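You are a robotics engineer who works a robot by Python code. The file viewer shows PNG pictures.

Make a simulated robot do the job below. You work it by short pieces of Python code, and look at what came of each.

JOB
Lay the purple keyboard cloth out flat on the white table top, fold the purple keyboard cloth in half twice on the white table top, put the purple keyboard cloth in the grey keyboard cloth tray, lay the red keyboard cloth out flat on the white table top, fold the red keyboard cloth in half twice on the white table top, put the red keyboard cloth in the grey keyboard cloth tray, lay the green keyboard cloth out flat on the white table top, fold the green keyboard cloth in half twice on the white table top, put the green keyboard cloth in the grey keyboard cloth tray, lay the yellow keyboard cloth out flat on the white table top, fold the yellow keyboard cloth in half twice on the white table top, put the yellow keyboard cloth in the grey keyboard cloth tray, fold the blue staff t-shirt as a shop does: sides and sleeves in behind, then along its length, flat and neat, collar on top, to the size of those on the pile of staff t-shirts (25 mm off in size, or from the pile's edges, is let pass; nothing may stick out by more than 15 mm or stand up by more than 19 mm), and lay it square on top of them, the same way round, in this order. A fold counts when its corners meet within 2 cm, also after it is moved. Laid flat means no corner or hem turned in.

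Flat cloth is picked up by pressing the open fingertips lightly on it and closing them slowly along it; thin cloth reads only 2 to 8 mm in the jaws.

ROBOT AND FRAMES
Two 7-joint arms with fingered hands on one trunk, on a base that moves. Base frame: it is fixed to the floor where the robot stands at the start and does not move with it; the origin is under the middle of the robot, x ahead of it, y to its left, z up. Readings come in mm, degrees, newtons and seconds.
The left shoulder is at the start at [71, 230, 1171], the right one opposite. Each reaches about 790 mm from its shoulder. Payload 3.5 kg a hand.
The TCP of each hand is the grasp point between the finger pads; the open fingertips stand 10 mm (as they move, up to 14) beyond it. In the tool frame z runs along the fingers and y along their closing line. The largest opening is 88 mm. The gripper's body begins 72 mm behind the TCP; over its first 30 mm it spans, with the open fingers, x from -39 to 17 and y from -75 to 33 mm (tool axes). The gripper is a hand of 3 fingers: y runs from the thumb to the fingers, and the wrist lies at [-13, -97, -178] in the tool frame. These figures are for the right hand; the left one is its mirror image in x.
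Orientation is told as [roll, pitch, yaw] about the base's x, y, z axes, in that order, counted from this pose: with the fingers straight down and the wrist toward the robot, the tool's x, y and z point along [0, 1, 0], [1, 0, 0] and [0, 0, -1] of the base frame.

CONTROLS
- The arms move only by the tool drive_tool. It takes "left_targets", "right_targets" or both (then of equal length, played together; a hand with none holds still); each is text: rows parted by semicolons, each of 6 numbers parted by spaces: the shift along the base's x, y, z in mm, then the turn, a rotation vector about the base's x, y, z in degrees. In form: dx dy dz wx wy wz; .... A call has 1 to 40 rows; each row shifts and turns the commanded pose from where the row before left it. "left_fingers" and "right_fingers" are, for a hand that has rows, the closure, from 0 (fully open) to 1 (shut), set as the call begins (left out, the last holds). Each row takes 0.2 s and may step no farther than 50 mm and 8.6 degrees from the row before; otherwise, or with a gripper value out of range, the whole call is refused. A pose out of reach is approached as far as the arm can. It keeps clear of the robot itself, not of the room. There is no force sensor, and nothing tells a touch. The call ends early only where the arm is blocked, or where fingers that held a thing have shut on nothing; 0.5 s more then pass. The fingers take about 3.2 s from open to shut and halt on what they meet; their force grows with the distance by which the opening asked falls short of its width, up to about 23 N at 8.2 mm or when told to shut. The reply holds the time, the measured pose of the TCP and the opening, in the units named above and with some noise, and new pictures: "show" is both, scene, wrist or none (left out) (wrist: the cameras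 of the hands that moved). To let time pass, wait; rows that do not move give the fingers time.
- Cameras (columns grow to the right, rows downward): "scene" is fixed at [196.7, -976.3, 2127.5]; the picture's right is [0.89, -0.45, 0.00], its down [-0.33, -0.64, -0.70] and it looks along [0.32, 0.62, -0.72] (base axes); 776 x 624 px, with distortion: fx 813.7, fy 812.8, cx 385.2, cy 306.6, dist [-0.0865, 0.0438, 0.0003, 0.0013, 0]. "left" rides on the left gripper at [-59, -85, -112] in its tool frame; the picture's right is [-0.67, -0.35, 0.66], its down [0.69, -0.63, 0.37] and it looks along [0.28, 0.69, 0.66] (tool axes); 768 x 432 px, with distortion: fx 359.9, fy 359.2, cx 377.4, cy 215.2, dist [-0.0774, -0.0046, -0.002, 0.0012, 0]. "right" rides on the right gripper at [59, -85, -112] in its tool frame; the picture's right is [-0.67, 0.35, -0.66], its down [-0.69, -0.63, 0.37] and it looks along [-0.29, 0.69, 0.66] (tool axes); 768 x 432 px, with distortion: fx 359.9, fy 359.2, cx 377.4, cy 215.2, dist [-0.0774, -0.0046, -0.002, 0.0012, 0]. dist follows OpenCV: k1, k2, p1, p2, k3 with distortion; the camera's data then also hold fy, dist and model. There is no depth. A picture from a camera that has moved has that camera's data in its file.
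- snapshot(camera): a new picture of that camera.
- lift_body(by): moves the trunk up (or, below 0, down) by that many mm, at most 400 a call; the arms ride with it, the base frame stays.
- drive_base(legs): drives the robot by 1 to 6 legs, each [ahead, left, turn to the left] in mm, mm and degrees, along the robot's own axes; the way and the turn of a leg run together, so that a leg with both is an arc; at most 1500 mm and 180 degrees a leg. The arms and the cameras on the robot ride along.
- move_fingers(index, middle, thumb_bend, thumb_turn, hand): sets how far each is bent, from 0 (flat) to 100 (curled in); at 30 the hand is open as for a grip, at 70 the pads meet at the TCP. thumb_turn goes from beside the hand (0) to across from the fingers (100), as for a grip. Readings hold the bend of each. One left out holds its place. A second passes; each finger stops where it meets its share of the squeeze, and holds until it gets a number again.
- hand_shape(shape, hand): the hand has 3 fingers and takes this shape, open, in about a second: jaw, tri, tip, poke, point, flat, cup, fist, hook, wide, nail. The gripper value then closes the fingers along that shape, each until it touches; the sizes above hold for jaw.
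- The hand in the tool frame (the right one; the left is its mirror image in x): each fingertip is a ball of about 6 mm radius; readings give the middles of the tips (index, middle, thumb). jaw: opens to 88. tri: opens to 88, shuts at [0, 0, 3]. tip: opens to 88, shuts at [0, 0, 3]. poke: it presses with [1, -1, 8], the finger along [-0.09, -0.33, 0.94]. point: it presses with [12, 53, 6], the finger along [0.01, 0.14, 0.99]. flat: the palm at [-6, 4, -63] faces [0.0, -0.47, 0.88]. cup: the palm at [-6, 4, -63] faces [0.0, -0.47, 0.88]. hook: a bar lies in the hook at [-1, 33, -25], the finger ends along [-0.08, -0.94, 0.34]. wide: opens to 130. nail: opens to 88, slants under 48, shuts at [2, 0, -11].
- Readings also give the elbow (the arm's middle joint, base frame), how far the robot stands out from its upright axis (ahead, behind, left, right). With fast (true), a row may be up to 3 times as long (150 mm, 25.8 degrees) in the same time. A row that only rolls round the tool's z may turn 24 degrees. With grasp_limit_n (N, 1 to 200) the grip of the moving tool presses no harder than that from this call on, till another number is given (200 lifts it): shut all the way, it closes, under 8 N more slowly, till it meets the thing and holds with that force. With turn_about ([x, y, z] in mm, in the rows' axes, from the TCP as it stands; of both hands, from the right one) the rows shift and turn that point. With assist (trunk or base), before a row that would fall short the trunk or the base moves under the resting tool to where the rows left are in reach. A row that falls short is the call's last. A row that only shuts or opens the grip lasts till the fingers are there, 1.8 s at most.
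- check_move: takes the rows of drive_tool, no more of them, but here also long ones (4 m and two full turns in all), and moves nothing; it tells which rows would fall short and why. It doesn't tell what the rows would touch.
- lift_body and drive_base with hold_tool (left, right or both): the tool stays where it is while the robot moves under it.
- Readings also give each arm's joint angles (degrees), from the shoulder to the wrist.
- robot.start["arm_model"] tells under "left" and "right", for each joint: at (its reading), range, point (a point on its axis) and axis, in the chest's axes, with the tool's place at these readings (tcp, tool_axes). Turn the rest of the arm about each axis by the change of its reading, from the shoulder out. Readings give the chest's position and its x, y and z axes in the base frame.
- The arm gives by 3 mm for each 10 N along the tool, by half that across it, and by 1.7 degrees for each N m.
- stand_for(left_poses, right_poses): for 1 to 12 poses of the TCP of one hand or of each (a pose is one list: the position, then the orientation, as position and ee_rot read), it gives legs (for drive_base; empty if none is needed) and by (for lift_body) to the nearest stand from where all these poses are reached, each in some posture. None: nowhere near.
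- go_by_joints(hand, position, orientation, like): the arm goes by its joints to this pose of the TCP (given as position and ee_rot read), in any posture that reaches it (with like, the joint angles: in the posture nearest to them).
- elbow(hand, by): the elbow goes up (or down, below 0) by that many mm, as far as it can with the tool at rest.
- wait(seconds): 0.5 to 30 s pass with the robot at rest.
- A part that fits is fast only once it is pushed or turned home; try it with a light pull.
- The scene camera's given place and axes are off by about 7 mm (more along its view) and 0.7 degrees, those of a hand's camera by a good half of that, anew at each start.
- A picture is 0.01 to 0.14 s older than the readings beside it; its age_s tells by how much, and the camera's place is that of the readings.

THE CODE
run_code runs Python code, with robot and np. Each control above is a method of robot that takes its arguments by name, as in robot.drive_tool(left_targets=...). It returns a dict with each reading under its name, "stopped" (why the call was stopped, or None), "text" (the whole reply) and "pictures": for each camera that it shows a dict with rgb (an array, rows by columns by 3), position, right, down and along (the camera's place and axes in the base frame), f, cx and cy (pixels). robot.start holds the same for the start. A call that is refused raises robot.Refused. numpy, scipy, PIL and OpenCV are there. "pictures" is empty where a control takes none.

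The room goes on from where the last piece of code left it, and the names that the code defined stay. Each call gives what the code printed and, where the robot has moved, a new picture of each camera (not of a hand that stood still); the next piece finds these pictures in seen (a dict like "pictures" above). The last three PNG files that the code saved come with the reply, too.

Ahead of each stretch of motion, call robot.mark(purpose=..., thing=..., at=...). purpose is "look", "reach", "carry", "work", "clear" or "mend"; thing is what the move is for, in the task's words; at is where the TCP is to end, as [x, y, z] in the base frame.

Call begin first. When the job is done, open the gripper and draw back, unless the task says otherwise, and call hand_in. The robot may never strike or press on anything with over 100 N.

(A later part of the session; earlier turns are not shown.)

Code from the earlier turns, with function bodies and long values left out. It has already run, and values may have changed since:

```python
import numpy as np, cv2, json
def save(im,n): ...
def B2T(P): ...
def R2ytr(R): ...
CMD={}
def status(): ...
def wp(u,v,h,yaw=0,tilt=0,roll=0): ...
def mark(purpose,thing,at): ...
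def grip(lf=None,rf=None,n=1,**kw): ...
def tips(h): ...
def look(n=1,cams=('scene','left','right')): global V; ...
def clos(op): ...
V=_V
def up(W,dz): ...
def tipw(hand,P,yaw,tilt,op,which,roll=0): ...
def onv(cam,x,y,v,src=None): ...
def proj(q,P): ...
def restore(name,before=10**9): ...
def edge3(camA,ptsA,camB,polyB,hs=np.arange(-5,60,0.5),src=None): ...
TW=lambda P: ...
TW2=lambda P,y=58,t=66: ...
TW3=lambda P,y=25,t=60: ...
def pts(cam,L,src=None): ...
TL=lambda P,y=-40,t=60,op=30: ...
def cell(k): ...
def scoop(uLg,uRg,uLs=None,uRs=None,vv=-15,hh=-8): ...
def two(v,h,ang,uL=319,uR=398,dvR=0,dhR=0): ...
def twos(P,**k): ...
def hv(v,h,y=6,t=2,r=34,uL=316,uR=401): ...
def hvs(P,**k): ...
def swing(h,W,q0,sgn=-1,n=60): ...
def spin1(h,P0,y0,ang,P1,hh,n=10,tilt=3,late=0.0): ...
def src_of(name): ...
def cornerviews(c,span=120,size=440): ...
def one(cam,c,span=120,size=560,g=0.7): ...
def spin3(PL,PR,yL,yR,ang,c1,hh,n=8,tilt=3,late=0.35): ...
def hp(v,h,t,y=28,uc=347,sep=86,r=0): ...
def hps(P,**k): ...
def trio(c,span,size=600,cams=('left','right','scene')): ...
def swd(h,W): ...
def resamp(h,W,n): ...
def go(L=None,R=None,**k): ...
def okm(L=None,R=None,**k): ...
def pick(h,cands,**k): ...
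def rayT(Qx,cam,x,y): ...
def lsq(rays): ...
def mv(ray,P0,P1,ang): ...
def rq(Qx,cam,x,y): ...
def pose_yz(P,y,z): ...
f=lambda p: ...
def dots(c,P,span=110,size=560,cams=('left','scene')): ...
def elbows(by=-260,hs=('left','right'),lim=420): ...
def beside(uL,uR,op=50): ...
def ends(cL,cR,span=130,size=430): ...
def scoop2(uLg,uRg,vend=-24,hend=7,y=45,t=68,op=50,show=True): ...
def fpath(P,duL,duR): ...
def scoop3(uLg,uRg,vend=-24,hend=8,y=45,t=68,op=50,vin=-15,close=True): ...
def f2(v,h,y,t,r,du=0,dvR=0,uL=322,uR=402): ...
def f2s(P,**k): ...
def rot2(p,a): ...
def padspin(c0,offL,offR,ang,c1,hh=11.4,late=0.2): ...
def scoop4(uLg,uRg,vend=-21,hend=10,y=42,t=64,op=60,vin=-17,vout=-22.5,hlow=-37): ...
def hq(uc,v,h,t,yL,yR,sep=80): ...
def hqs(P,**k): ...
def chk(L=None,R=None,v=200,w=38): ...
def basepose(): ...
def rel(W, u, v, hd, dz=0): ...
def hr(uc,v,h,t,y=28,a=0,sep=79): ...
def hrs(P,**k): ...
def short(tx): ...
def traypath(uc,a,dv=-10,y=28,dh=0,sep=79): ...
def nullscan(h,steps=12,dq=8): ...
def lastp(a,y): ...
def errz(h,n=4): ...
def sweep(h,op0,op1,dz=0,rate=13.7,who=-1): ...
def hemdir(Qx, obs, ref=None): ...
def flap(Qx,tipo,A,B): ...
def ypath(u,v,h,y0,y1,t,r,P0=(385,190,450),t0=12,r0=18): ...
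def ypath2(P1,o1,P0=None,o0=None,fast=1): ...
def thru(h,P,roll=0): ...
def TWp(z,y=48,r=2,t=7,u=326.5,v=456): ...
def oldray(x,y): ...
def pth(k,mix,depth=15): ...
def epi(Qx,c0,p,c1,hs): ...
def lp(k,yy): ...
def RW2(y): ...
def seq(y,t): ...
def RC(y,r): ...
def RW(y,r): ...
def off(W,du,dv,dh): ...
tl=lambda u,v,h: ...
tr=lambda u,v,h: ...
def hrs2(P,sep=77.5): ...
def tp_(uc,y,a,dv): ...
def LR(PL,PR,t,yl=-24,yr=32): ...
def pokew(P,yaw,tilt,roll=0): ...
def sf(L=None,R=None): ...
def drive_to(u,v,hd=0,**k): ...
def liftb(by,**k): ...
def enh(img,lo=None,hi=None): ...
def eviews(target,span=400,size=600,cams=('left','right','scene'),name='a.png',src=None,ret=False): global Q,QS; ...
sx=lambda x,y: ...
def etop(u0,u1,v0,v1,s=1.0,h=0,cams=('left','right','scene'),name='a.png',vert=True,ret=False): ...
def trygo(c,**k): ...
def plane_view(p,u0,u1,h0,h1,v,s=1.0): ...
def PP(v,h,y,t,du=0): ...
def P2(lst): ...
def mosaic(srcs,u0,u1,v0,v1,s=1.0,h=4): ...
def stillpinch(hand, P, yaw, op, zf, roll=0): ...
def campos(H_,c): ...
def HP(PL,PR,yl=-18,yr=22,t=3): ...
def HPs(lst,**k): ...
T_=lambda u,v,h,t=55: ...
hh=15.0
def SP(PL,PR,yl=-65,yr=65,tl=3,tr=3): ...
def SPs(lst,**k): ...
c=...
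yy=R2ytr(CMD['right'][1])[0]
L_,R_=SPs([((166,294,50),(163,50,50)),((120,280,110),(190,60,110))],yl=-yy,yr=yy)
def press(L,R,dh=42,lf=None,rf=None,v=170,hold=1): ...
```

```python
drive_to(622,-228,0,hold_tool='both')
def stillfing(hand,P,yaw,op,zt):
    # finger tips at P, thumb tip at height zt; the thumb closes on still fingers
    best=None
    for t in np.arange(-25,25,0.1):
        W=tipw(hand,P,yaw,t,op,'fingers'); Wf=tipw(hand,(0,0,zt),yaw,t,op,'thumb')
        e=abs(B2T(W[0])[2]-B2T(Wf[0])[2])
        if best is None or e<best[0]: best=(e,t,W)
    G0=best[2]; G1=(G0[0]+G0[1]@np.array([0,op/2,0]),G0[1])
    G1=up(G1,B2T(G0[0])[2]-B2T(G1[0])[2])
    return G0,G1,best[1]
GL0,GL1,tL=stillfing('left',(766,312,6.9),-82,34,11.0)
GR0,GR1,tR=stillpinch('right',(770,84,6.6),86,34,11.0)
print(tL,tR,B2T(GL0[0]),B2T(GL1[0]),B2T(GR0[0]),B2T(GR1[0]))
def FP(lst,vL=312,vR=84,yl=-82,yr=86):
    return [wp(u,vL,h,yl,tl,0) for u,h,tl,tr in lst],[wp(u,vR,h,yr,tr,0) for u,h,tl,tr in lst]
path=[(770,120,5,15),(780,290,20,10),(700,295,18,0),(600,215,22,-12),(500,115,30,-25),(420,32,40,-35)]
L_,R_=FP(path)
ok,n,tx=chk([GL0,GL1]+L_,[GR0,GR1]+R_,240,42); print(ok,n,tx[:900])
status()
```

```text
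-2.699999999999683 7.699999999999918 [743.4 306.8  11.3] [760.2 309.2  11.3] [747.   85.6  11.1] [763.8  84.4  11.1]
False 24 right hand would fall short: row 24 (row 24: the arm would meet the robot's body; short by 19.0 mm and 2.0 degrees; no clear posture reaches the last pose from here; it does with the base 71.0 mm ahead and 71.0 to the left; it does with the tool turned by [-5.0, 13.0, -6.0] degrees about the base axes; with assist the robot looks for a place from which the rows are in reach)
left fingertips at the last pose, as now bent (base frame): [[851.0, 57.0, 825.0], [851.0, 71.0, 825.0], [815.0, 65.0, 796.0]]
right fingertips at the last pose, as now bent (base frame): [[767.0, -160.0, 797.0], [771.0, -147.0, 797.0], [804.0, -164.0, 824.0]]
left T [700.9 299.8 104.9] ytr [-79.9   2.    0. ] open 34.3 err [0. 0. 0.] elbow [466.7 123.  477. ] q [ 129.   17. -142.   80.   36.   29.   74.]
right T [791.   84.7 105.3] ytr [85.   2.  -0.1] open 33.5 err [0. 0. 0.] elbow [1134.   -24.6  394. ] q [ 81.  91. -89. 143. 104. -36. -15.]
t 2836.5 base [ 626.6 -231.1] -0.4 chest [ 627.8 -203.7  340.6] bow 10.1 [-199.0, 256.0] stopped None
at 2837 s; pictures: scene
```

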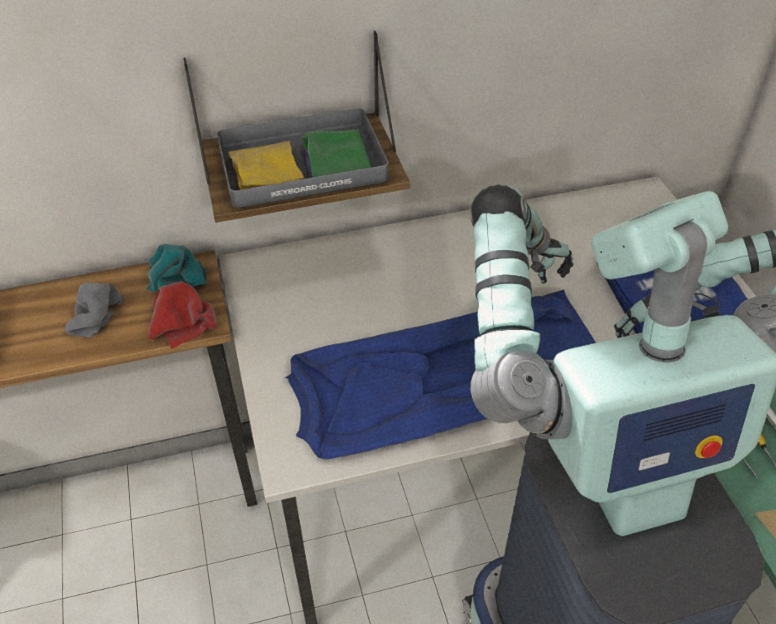

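```python
trygo([([up(GL0,40),up(GL0,12),GL0],[up(GR0,40),up(GR0,12),GR0])],lf=clos(34),rf=clos(34),v=[130,70,25],hold=1)
print(tips('left'),tips('right'),errz('left'),errz('right'))
look(1); A=np.hstack([eviews((745,308,8),span=150,size=500,cams=('left',),ret=True),eviews((747,86,8),span=150,size=500,cams=('right',),ret=True)])
go(L=GL1,R=GR1,lf=1.0,rf=1.0,v=13,ease=False,hold=3)
look(1); B=np.hstack([eviews((755,308,8),span=150,size=500,cams=('left',),ret=True),eviews((757,86,8),span=150,size=500,cams=('right',),ret=True)])
mark('work','blue staff t-shirt',(420,84,30))
go(L=wp(764,310,55,-82,0,0),R=wp(767,84,55,86,12,0),v=50,hold=1)
look(2); C=np.hstack([eviews((755,300,35),span=220,size=500,cams=('left',),ret=True),eviews((755,90,35),span=220,size=500,cams=('right',),ret=True)])
save(np.vstack([A,B,C]),'a.png')
```

```text
[[766.9 305.1   8.7]
 [763.5 318.1   8. ]
 [719.6 302.8  12.1]] [[722.5  81.9  12.7]
 [723.5  96.2  12.9]
 [768.9  85.1   7.5]] [ 0.2 -0.4  1. ] [-0.4 -0.2  1.8]
at 2843 s; pictures: scene, right, left, a.png
```

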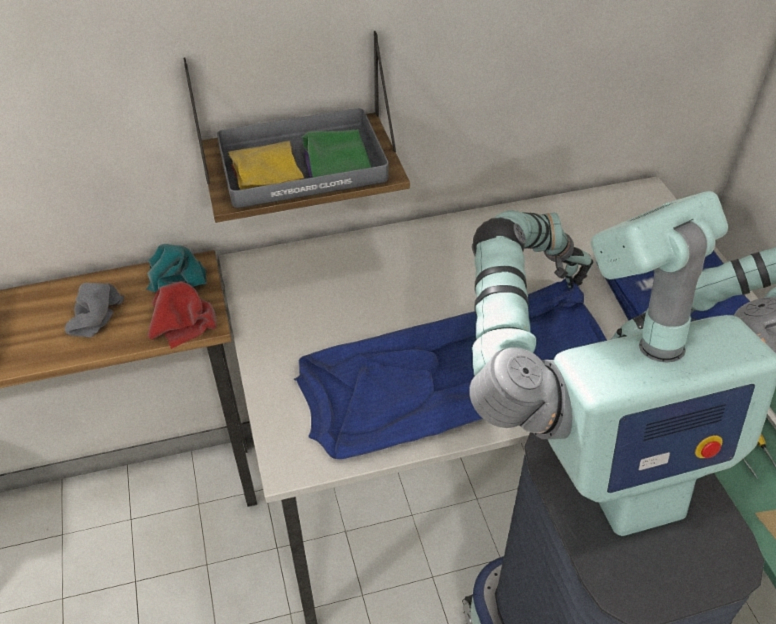

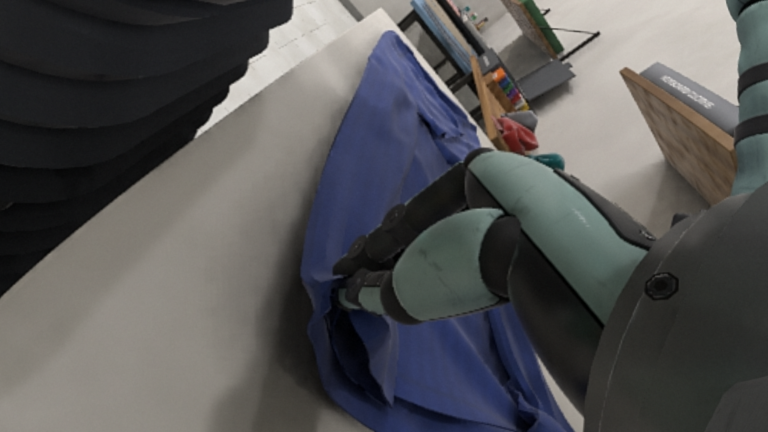

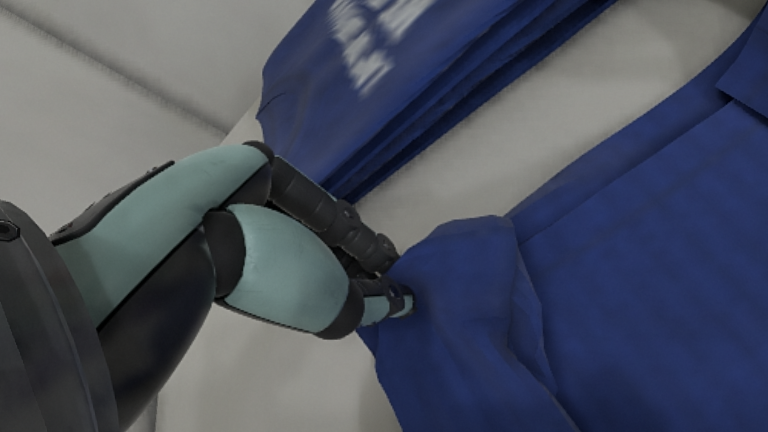

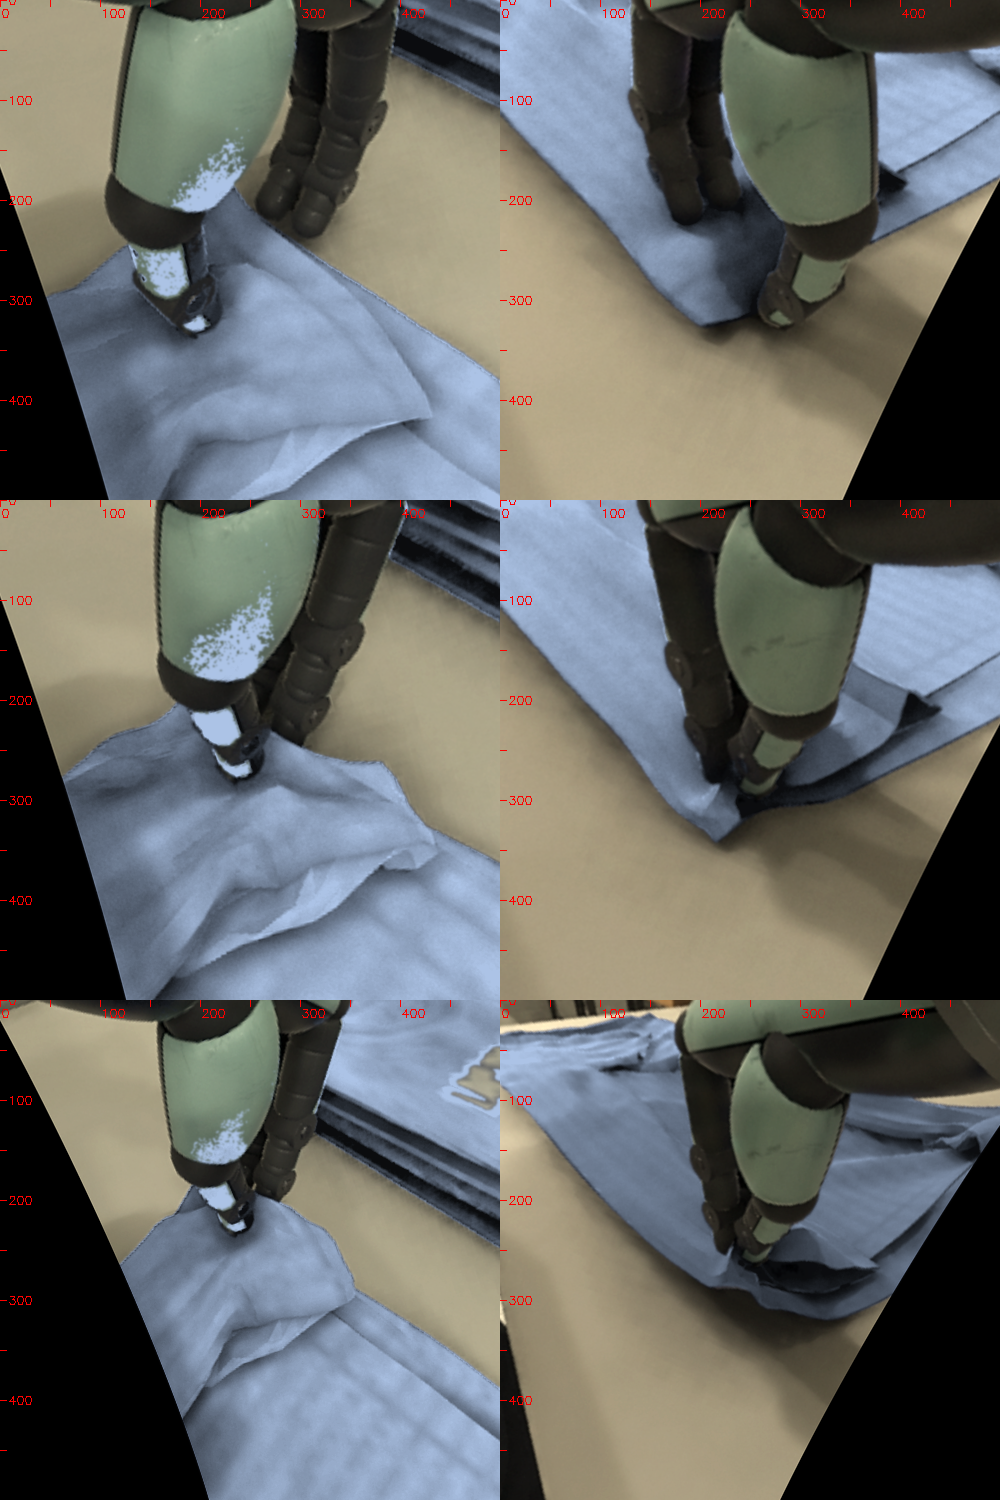

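```python
status()
for n in ['FP','wp','go','trygo','chk','eviews','etop','stillpinch','stillfing','look','drive_to','rel']:
    try:
        print(src_of(n)); print('-----')
    except Exception as e: print(n,e)
look(3)
ims=[enh(V[k]['rgb']) for k in ['left','right']]
save(np.hstack(ims),'a.png')
save(V['scene']['rgb'],'s.png')
```

```text
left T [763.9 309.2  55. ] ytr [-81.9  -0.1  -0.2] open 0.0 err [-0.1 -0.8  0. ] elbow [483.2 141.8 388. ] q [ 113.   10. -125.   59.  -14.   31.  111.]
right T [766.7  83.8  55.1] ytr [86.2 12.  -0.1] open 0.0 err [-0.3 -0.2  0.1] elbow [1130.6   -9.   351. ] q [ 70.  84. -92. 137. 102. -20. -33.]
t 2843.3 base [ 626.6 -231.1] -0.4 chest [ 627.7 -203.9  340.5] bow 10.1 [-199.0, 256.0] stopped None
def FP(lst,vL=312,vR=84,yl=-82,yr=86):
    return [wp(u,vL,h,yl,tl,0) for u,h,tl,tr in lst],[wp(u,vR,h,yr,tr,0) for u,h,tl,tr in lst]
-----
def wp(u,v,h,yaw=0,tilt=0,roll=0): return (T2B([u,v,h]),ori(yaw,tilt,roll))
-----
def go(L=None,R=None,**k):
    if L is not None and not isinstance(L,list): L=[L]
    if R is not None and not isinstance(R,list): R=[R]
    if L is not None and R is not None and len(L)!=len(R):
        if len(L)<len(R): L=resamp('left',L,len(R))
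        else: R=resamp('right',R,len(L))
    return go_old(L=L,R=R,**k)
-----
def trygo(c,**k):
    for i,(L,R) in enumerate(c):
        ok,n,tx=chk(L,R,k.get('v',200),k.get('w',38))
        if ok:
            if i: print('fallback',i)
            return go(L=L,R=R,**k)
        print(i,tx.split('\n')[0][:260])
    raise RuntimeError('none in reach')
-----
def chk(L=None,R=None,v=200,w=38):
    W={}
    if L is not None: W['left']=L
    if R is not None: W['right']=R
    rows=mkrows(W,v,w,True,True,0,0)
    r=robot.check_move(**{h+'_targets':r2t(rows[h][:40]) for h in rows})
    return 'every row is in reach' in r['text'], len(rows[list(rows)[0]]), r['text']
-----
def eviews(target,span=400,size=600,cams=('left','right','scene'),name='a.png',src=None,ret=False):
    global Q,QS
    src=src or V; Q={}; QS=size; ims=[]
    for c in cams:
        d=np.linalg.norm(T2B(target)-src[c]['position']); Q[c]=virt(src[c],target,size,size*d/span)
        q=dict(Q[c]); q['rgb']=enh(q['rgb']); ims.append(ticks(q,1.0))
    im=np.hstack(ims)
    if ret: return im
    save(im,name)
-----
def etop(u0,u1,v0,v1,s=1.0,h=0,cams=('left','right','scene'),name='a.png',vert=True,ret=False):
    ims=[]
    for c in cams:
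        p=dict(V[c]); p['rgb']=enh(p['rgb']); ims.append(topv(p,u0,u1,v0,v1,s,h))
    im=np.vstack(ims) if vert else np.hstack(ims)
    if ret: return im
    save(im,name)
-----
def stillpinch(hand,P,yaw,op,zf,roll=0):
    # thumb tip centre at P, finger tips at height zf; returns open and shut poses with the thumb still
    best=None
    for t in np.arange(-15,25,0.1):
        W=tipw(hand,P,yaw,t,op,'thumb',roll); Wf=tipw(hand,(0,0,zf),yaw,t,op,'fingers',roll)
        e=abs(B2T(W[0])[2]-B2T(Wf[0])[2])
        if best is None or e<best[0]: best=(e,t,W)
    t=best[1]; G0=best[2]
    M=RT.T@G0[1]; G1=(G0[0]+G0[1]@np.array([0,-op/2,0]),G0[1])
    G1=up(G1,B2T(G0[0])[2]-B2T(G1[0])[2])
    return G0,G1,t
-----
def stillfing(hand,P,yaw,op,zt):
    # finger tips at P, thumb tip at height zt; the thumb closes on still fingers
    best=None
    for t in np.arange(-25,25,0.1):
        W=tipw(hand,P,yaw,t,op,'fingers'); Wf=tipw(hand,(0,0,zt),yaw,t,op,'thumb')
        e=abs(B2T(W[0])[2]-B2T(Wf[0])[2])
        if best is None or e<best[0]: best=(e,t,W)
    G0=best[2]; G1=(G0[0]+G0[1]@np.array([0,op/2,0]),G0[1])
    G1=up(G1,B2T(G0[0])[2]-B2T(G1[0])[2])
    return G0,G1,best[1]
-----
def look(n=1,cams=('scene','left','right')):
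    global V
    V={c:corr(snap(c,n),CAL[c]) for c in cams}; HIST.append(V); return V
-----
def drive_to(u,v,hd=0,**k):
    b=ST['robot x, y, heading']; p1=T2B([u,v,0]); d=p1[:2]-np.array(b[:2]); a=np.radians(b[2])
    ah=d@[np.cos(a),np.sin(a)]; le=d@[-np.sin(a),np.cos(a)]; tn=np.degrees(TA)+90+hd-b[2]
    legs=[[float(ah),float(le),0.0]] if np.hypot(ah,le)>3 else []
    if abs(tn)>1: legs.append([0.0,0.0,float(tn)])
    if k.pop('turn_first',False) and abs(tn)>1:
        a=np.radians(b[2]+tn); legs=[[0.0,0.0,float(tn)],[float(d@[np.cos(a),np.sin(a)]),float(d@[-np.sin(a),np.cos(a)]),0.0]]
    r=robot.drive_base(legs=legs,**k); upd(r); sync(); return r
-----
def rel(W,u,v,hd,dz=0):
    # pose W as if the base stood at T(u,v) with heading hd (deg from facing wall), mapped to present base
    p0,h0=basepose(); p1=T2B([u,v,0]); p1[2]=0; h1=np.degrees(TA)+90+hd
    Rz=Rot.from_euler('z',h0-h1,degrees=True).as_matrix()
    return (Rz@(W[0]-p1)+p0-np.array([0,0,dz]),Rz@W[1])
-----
at 2843 s; pictures: a.png, s.png
```

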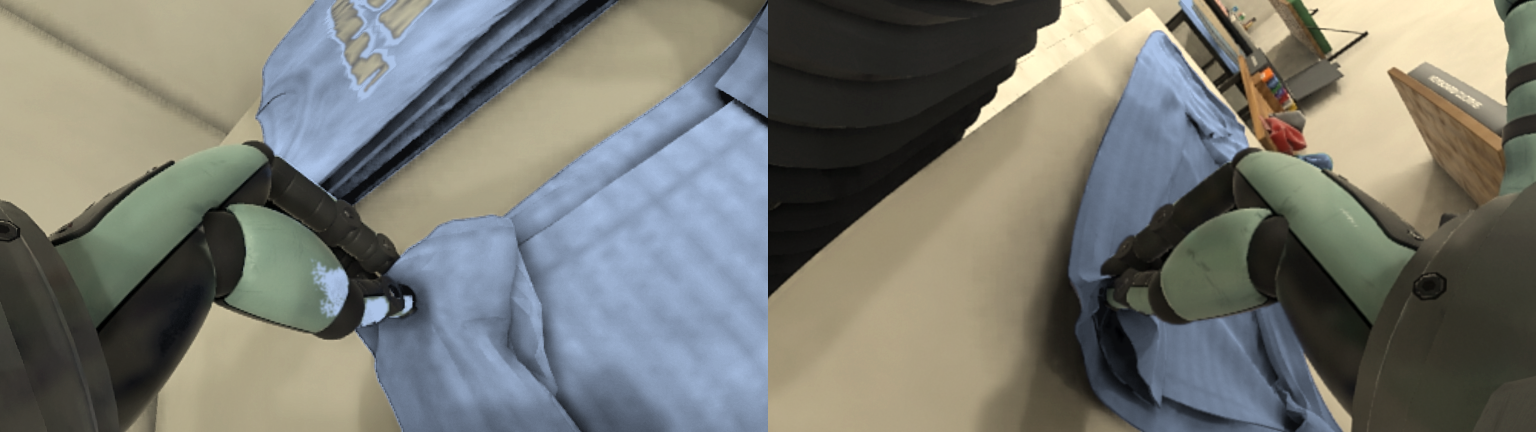

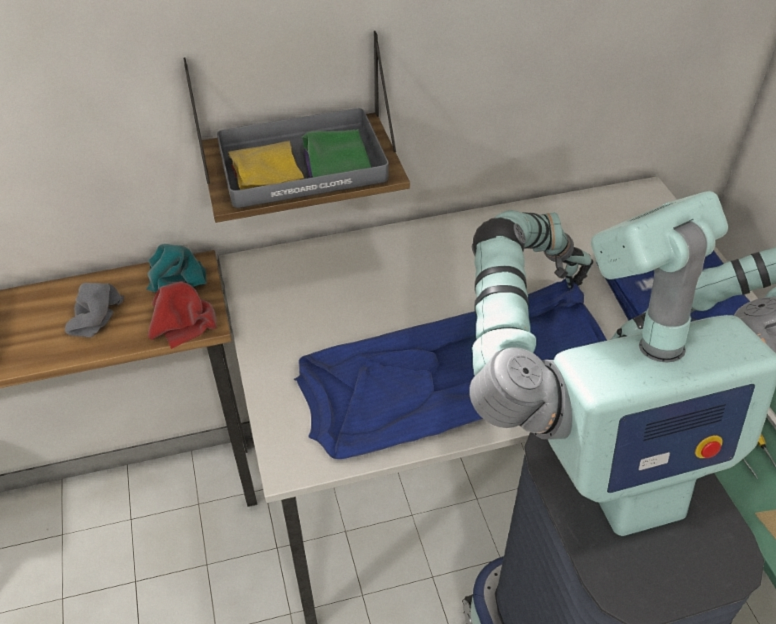

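```python
import cv2
def crop(k,x0,x1,y0,y1,s=3):
    im=enh(V[k]['rgb'])[y0:y1,x0:x1]
    return cv2.resize(im,None,fx=s,fy=s,interpolation=cv2.INTER_CUBIC)
save(np.hstack([crop('left',300,600,150,432),crop('right',260,560,150,432)]),'a.png')
save(crop('scene',480,700,230,400,5),'b.png')
print(tips('left'),tips('right'))
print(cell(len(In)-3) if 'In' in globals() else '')
```

```text
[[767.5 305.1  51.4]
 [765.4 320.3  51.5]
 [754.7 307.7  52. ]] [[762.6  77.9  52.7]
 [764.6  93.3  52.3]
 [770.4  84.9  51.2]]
at 2843 s; pictures: a.png, b.png
```

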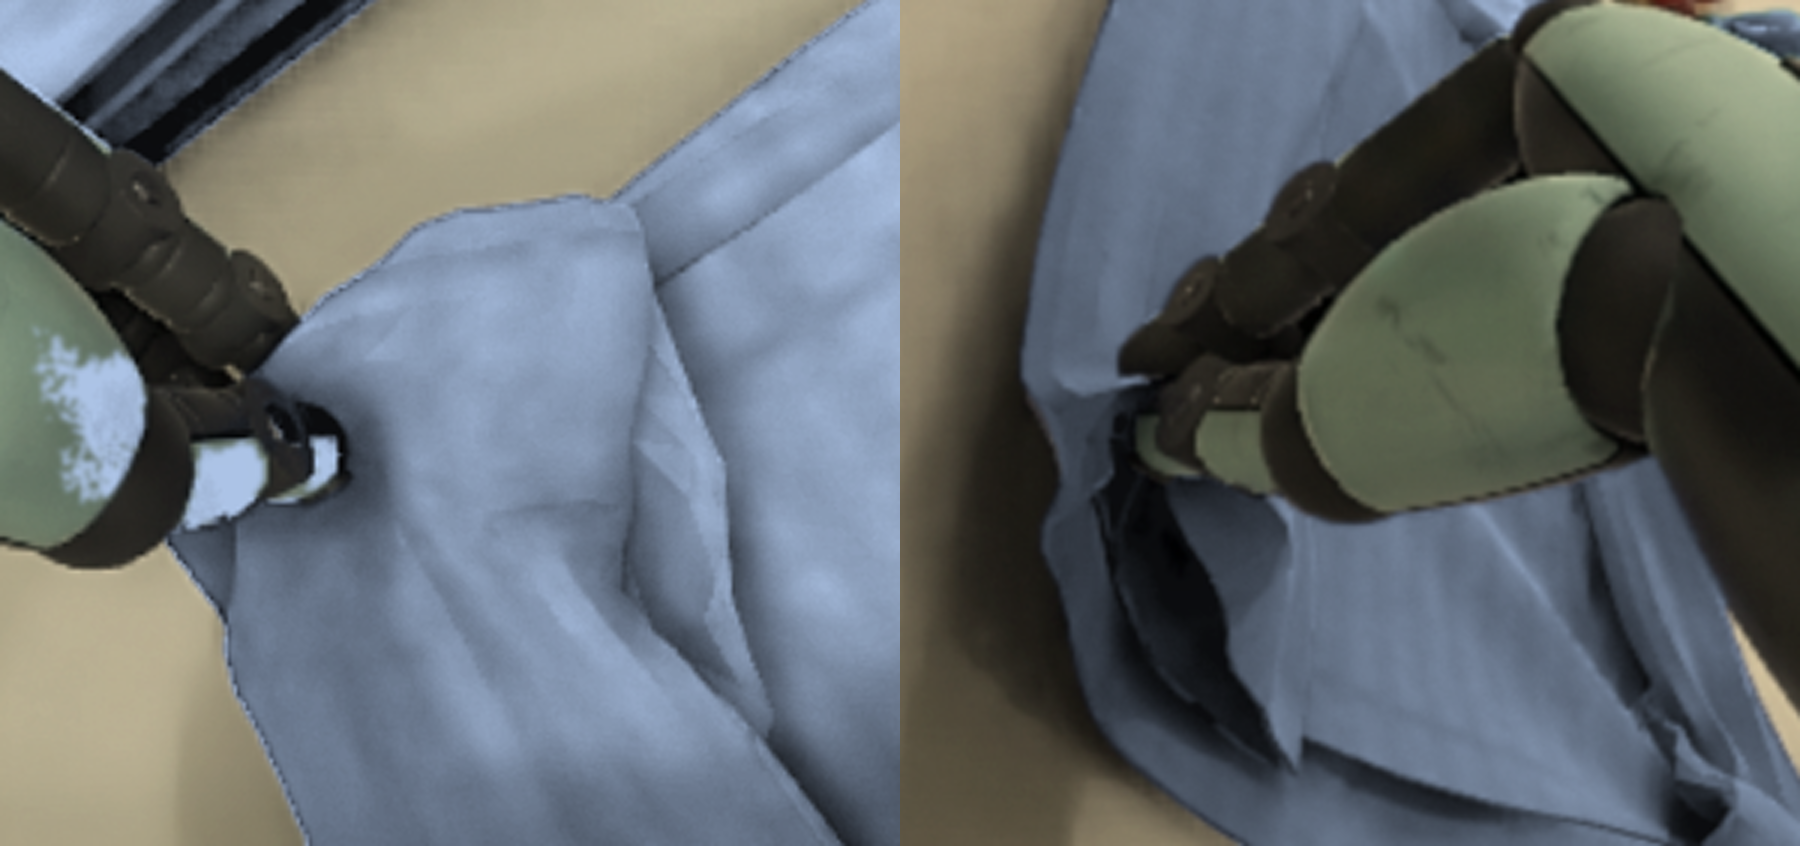

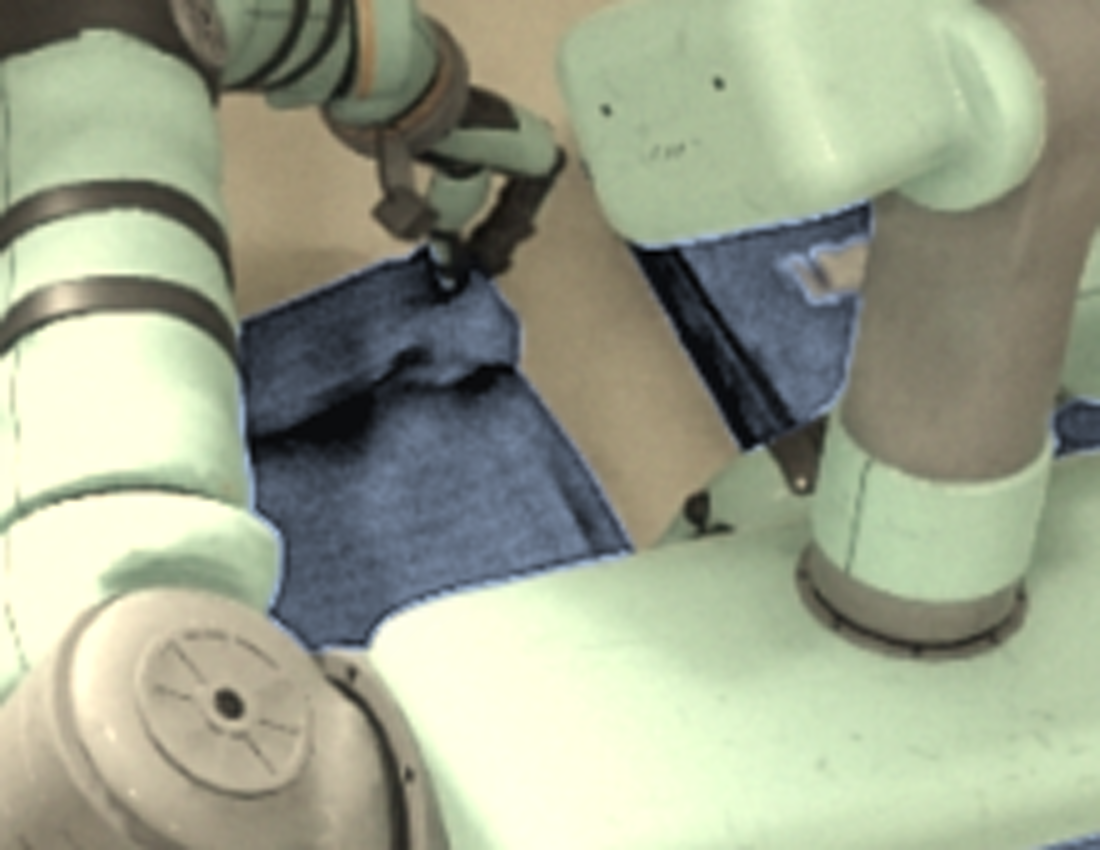

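```python
print(src_of('cell'))
import inspect,sys
fn=inspect.currentframe().f_code.co_filename; print(fn)
import re
N=int(re.findall(r'\d+',fn)[-1])
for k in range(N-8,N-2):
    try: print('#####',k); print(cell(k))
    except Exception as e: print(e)
for n in ['tipw','press','HP','HPs','SP','SPs','grip','clos','spin3','padspin','go_old','mkrows','play','lin','off','at','up']:
    try:
        print(src_of(n)); print('-----')
    except Exception as e: print(n,e)
```

```text
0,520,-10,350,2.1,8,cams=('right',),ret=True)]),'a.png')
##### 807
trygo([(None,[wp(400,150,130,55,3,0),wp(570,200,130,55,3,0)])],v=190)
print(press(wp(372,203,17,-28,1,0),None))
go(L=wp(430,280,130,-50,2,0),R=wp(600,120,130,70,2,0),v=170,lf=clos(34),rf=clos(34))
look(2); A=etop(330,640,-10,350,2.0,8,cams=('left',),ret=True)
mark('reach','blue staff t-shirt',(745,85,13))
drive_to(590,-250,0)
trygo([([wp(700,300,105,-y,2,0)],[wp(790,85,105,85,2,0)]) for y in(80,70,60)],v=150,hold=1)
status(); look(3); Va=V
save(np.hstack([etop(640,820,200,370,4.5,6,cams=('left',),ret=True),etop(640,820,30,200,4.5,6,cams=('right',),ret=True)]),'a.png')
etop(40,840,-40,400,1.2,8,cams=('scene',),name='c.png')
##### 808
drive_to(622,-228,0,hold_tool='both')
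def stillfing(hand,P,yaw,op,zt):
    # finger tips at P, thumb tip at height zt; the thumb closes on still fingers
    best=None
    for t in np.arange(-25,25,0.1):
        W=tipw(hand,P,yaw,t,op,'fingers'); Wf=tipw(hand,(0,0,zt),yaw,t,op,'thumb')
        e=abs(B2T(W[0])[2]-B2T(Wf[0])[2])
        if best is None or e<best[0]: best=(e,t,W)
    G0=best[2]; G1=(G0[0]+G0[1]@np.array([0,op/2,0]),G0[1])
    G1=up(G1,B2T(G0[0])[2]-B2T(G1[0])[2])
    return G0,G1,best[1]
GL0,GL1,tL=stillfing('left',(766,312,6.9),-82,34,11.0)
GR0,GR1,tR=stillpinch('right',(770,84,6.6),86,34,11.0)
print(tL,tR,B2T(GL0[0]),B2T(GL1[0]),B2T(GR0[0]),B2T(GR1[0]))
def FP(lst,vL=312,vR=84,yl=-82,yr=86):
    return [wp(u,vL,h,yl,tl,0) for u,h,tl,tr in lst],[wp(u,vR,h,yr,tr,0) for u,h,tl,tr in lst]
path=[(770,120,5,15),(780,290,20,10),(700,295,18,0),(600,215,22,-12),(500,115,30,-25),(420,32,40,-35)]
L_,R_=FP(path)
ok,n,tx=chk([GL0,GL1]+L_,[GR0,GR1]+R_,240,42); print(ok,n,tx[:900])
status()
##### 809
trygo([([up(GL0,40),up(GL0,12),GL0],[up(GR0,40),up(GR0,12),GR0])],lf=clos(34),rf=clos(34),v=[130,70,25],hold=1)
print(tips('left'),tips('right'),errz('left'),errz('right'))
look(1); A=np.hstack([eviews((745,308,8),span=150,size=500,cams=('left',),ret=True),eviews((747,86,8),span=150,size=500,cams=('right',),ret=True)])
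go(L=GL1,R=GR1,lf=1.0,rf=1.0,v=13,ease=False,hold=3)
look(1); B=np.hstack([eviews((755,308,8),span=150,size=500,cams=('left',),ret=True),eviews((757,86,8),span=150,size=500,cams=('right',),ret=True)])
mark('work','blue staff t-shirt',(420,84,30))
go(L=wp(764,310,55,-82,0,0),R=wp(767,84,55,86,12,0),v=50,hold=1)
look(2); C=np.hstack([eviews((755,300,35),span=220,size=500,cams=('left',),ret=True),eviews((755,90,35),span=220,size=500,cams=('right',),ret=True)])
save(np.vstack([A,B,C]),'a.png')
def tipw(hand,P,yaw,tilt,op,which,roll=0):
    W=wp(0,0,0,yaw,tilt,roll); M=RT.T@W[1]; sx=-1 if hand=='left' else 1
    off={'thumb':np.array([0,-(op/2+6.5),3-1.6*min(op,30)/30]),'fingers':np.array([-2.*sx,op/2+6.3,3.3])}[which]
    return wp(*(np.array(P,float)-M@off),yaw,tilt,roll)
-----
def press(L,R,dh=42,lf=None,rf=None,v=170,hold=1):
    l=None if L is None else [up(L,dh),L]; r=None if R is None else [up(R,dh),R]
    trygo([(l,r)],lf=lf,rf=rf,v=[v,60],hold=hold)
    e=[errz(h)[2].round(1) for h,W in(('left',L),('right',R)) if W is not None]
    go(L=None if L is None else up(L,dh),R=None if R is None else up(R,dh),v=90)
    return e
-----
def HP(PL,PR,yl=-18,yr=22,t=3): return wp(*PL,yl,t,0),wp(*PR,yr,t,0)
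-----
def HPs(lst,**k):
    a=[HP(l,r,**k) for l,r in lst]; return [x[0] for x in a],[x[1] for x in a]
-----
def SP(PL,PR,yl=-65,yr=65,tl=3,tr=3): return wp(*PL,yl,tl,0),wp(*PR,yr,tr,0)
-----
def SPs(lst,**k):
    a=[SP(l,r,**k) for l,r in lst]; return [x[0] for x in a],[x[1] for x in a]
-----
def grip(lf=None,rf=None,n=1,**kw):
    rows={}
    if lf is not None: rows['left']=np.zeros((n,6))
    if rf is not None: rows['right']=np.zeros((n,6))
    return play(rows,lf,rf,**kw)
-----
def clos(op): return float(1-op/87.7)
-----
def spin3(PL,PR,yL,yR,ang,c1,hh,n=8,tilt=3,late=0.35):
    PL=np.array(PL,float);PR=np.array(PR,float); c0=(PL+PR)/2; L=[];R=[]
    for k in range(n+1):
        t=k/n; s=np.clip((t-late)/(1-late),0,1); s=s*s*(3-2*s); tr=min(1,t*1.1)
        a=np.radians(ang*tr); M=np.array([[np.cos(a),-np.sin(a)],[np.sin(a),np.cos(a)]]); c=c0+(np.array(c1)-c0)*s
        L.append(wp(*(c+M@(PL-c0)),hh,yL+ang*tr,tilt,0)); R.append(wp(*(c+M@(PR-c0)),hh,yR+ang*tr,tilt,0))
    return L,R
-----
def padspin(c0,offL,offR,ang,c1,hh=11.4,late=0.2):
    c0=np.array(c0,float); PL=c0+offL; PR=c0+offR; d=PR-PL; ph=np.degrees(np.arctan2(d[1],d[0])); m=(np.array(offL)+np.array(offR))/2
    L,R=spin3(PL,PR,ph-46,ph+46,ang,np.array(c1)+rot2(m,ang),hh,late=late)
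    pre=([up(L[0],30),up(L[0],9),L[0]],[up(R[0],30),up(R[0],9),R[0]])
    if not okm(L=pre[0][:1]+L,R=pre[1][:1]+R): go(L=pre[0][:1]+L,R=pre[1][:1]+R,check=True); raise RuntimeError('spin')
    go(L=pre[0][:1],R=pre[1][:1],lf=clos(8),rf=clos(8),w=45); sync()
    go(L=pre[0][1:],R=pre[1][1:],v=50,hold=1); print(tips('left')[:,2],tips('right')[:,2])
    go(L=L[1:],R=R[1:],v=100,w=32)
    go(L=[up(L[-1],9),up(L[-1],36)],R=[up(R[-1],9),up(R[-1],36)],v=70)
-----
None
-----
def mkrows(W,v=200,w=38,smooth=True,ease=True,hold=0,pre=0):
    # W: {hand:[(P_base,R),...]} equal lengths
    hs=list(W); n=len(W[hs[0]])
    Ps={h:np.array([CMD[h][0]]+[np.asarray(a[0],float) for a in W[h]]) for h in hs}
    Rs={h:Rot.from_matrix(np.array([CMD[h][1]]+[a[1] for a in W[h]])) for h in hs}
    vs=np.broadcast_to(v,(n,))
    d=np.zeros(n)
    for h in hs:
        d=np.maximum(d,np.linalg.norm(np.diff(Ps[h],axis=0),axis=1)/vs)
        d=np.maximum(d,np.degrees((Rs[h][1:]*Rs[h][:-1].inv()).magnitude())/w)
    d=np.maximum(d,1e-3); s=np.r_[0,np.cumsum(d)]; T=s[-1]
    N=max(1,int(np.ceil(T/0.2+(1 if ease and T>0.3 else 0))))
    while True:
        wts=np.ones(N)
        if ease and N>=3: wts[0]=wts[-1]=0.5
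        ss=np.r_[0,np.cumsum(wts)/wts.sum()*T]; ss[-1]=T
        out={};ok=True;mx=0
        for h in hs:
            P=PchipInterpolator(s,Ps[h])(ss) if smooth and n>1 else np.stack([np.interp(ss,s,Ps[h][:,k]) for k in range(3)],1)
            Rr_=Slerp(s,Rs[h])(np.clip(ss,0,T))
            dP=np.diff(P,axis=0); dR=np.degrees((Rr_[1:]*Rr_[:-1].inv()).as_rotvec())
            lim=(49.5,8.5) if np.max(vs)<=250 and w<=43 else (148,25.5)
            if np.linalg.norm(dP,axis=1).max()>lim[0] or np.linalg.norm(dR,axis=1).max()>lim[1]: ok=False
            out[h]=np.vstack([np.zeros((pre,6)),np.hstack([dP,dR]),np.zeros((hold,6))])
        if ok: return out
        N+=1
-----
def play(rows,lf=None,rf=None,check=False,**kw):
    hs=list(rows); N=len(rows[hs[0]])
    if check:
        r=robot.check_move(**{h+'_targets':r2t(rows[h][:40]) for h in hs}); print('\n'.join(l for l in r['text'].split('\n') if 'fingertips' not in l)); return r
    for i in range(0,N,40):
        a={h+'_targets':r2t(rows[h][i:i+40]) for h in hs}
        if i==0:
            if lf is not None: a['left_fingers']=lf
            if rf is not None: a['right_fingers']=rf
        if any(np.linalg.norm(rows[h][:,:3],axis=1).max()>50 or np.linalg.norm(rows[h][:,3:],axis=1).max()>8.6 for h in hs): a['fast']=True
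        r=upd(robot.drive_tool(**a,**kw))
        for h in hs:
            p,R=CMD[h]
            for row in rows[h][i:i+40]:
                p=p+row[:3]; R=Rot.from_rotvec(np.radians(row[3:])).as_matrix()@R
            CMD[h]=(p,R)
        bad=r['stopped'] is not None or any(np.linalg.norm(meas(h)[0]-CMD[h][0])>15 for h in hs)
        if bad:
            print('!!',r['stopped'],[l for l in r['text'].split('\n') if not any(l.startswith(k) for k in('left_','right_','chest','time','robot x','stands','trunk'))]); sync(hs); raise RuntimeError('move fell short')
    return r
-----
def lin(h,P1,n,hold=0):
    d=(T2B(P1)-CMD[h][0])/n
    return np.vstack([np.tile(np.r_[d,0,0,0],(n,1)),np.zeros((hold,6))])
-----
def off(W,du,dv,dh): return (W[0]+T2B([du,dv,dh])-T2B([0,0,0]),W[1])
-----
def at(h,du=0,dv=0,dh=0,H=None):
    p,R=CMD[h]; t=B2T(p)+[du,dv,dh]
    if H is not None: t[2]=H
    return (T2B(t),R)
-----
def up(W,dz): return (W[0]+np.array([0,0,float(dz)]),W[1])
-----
at 2843 s; pictures: none, as the robot has not moved
```

```python
mark('mend','blue staff t-shirt',(750,85,60))
trygo([([wp(764,311,21,-82,0,0)],[wp(767,83,21,86,8,0)])],v=60)
grip(clos(30),clos(30),3)
trygo([([wp(764,311,34,-82,0,0),wp(740,308,80,-82,2,0)],[wp(767,83,34,86,8,0),wp(760,86,80,86,4,0)])],lf=clos(52),rf=clos(52),v=80,hold=2)
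status(); look(3)
save(np.hstack([etop(660,840,200,370,4.5,6,cams=('left',),ret=True),etop(660,840,30,200,4.5,6,cams=('right',),ret=True)]),'a.png')
etop(40,840,-40,400,1.6,8,cams=('scene',),name='c.png')
```

```text
left T [740.2 306.8  79.8] ytr [-81.8   1.9  -0.1] open 51.5 err [ 0.2 -1.2 -0.2] elbow [450.7 146.3 414.1] q [ 116.   18. -123.   68.  -13.   27.  110.]
right T [760.2  85.6  79.9] ytr [85.9  3.9 -0.1] open 50.4 err [ 0.2 -0.4 -0.1] elbow [1118.3   10.9  373. ] q [ 81.  82. -93. 141.  90. -31.  -6.]
t 2848.0 base [ 626.6 -231.1] -0.4 chest [ 627.5 -203.9  340.8] bow 10.1 [-199.0, 256.0] stopped None
at 2848 s; pictures: scene, right, left, a.png, c.png
```

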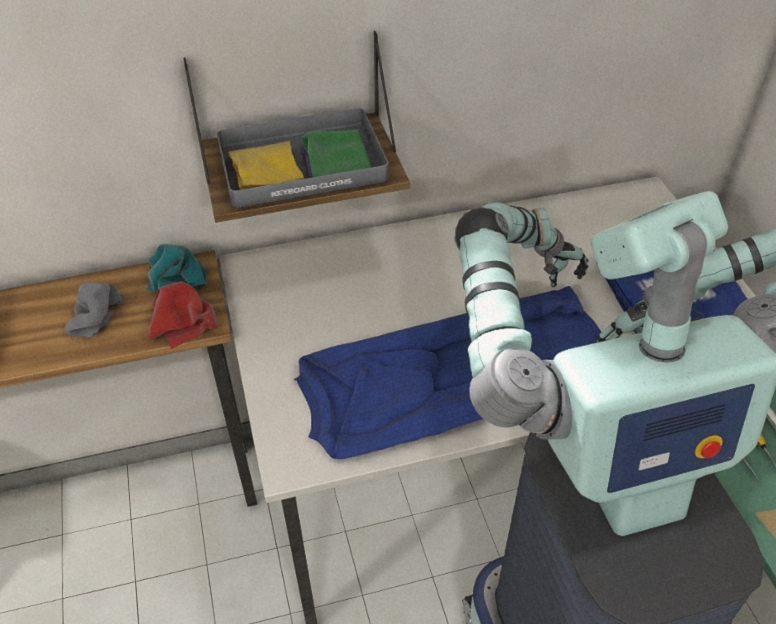

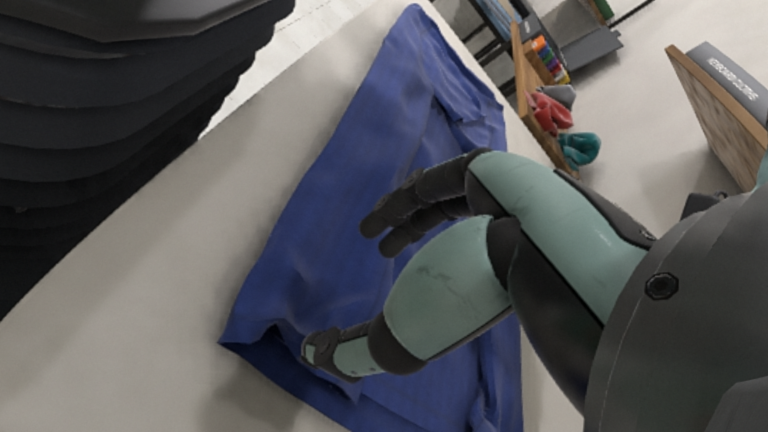

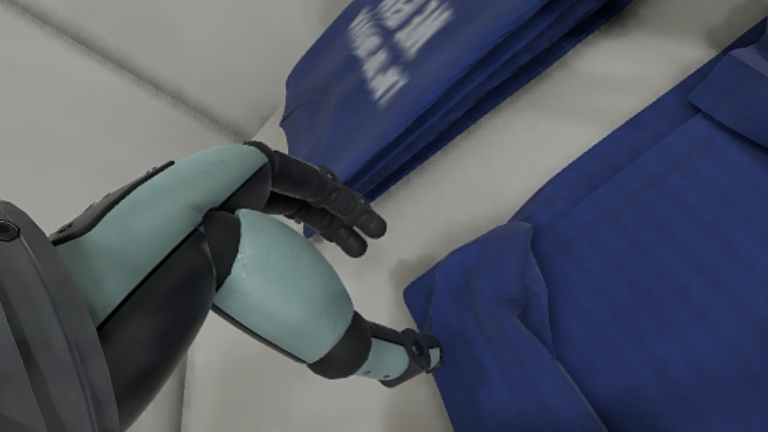

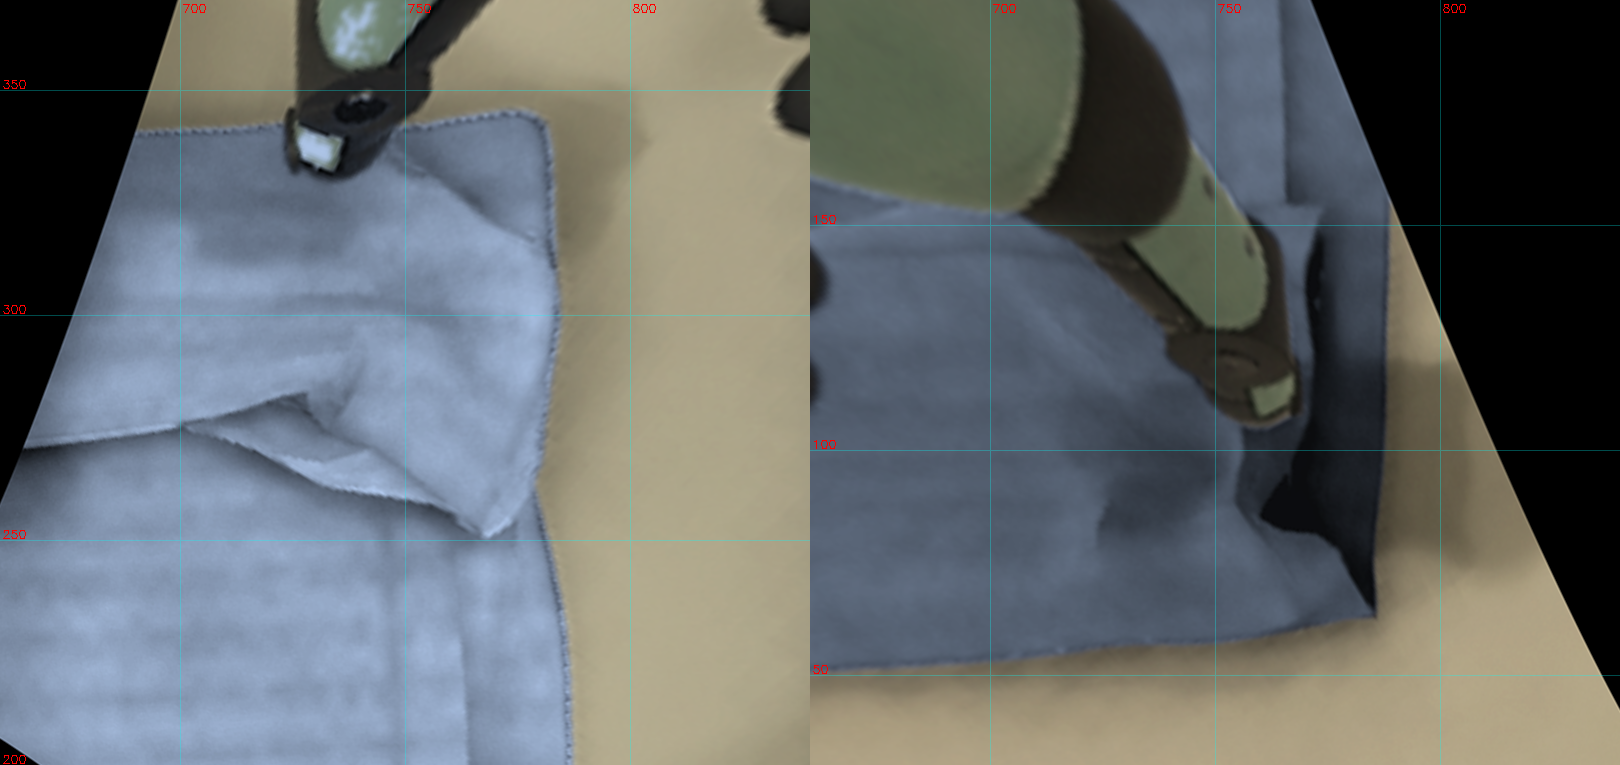

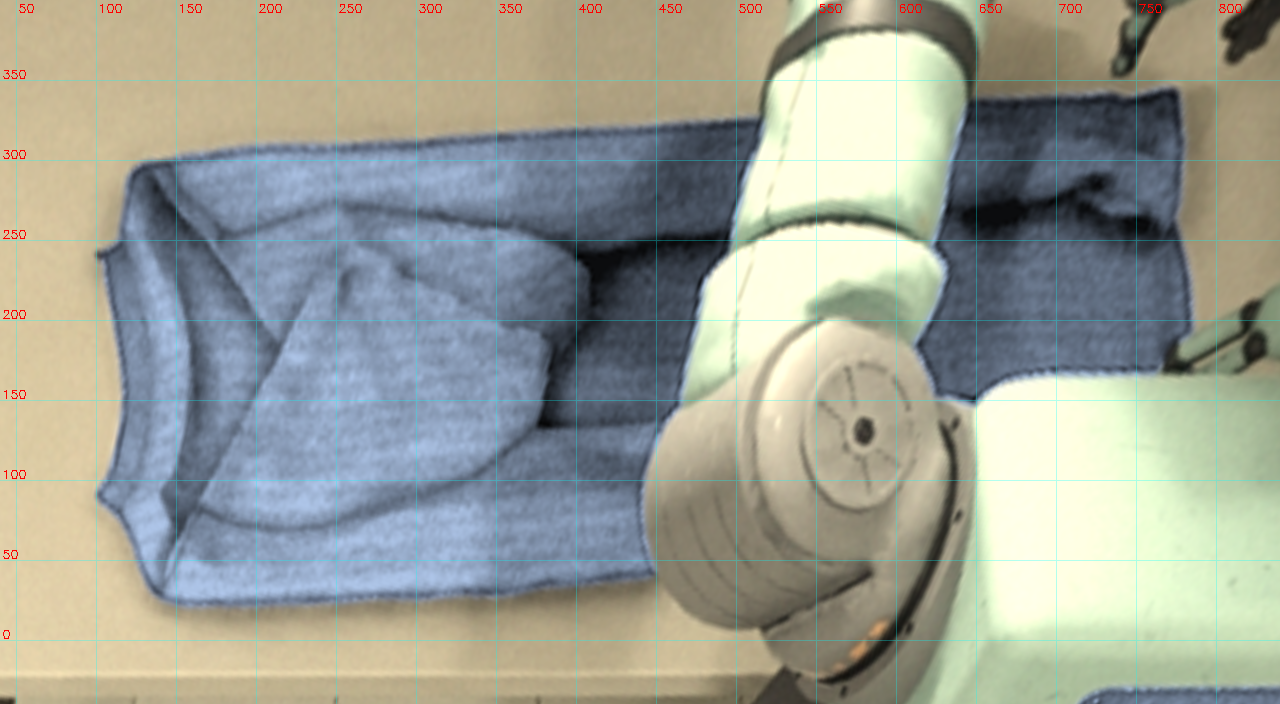

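```python
mark('reach','blue staff t-shirt',(740,85,13))
GL0,GL1,tL=stillfing('left',(771,316,9.0),-84,52,9.8)
GR0,GR1,tR=stillpinch('right',(772,85,9.0),87,52,9.8)
print(tL,tR,B2T(GL0[0]),B2T(GL1[0]),B2T(GR0[0]),B2T(GR1[0]))
trygo([([off(GL0,-6,0,28),off(GL0,-1,0,9),GL0],[off(GR0,-9,0,28),off(GR0,-1,0,9),GR0])],v=[110,60,25],hold=1)
print(tips('left'),tips('right'),errz('left'),errz('right'))
look(1); A=np.hstack([eviews((745,312,8),span=170,size=560,cams=('left',),ret=True),eviews((747,86,8),span=170,size=560,cams=('right',),ret=True)])
try: go(L=off(GL1,-3,0,0),R=off(GR1,-3,0,0),lf=1.0,rf=1.0,v=12.5,ease=False,hold=4)
except RuntimeError as e: print(e)
status(); print(tips('left'),tips('right'))
look(1); B=np.hstack([eviews((755,312,8),span=170,size=560,cams=('left',),ret=True),eviews((757,86,8),span=170,size=560,cams=('right',),ret=True)])
mark('work','blue staff t-shirt',(420,84,30))
go(L=wp(764,314,65,-84,0,0),R=wp(765,85,65,87,6,0),v=50,hold=1)
status()
look(2); C=np.hstack([eviews((755,300,45),span=220,size=560,cams=('left',),ret=True),eviews((755,90,45),span=220,size=560,cams=('right',),ret=True)])
save(np.vstack([A,B,C]),'a.png')
```

```text
1.0000000000003695 2.399999999999938 [739.  310.6  11.7] [764.9 313.3  11.7] [739.6  86.7  11.8] [765.6  85.3  11.8]
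[[770.5 307.9  11.2]
 [770.1 322.7  10.8]
 [706.  306.7  10.7]] [[706.9  82.8  10.4]
 [708.9  96.9  10.7]
 [772.   84.3   8.8]] [-0.1 -0.7  1.6] [-0.4 -0.8  1. ]
left T [761.4 313.   13.6] ytr [-84.1   0.9   0.1] open 0.0 err [-0.5 -0.3  1.9] elbow [483.9 143.  344. ] q [ 106.    7. -123.   51.  -16.   33.  104.]
right T [761.6  84.2  13.6] ytr [86.8  2.6 -0.2] open 0.0 err [-1.  -1.1  1.8] elbow [1109.    26.4  330. ] q [ 72.  75. -96. 134.  76. -28.  -4.]
t 2853.4 base [ 626.6 -231.1] -0.4 chest [ 627.1 -205.   340.9] bow 10.0 [-199.0, 256.0] stopped None
[[762.  307.1  10.6]
 [761.  320.3  10.7]
 [746.6 312.6  10.6]] [[759.2  79.   10.1]
 [758.7  95.4  10.1]
 [774.4  84.1  10.4]]
left T [764.5 312.8  65.2] ytr [-84.1   0.4   0.1] open 0.0 err [ 0.5 -1.2  0.2] elbow [481.  142.4 389. ] q [ 113.   10. -123.   57.  -15.   34.  108.]
right T [764.5  84.6  65.3] ytr [87.2  5.9 -0. ] open 0.0 err [-0.5 -0.4  0.3] elbow [1121.     8.4  367. ] q [ 79.  82. -96. 139.  92. -26. -15.]
t 2856.0 base [ 626.6 -231.1] -0.4 chest [ 627.6 -203.9  340.8] bow 10.1 [-199.0, 256.0] stopped None
at 2856 s; pictures: scene, right, left, a.png
```

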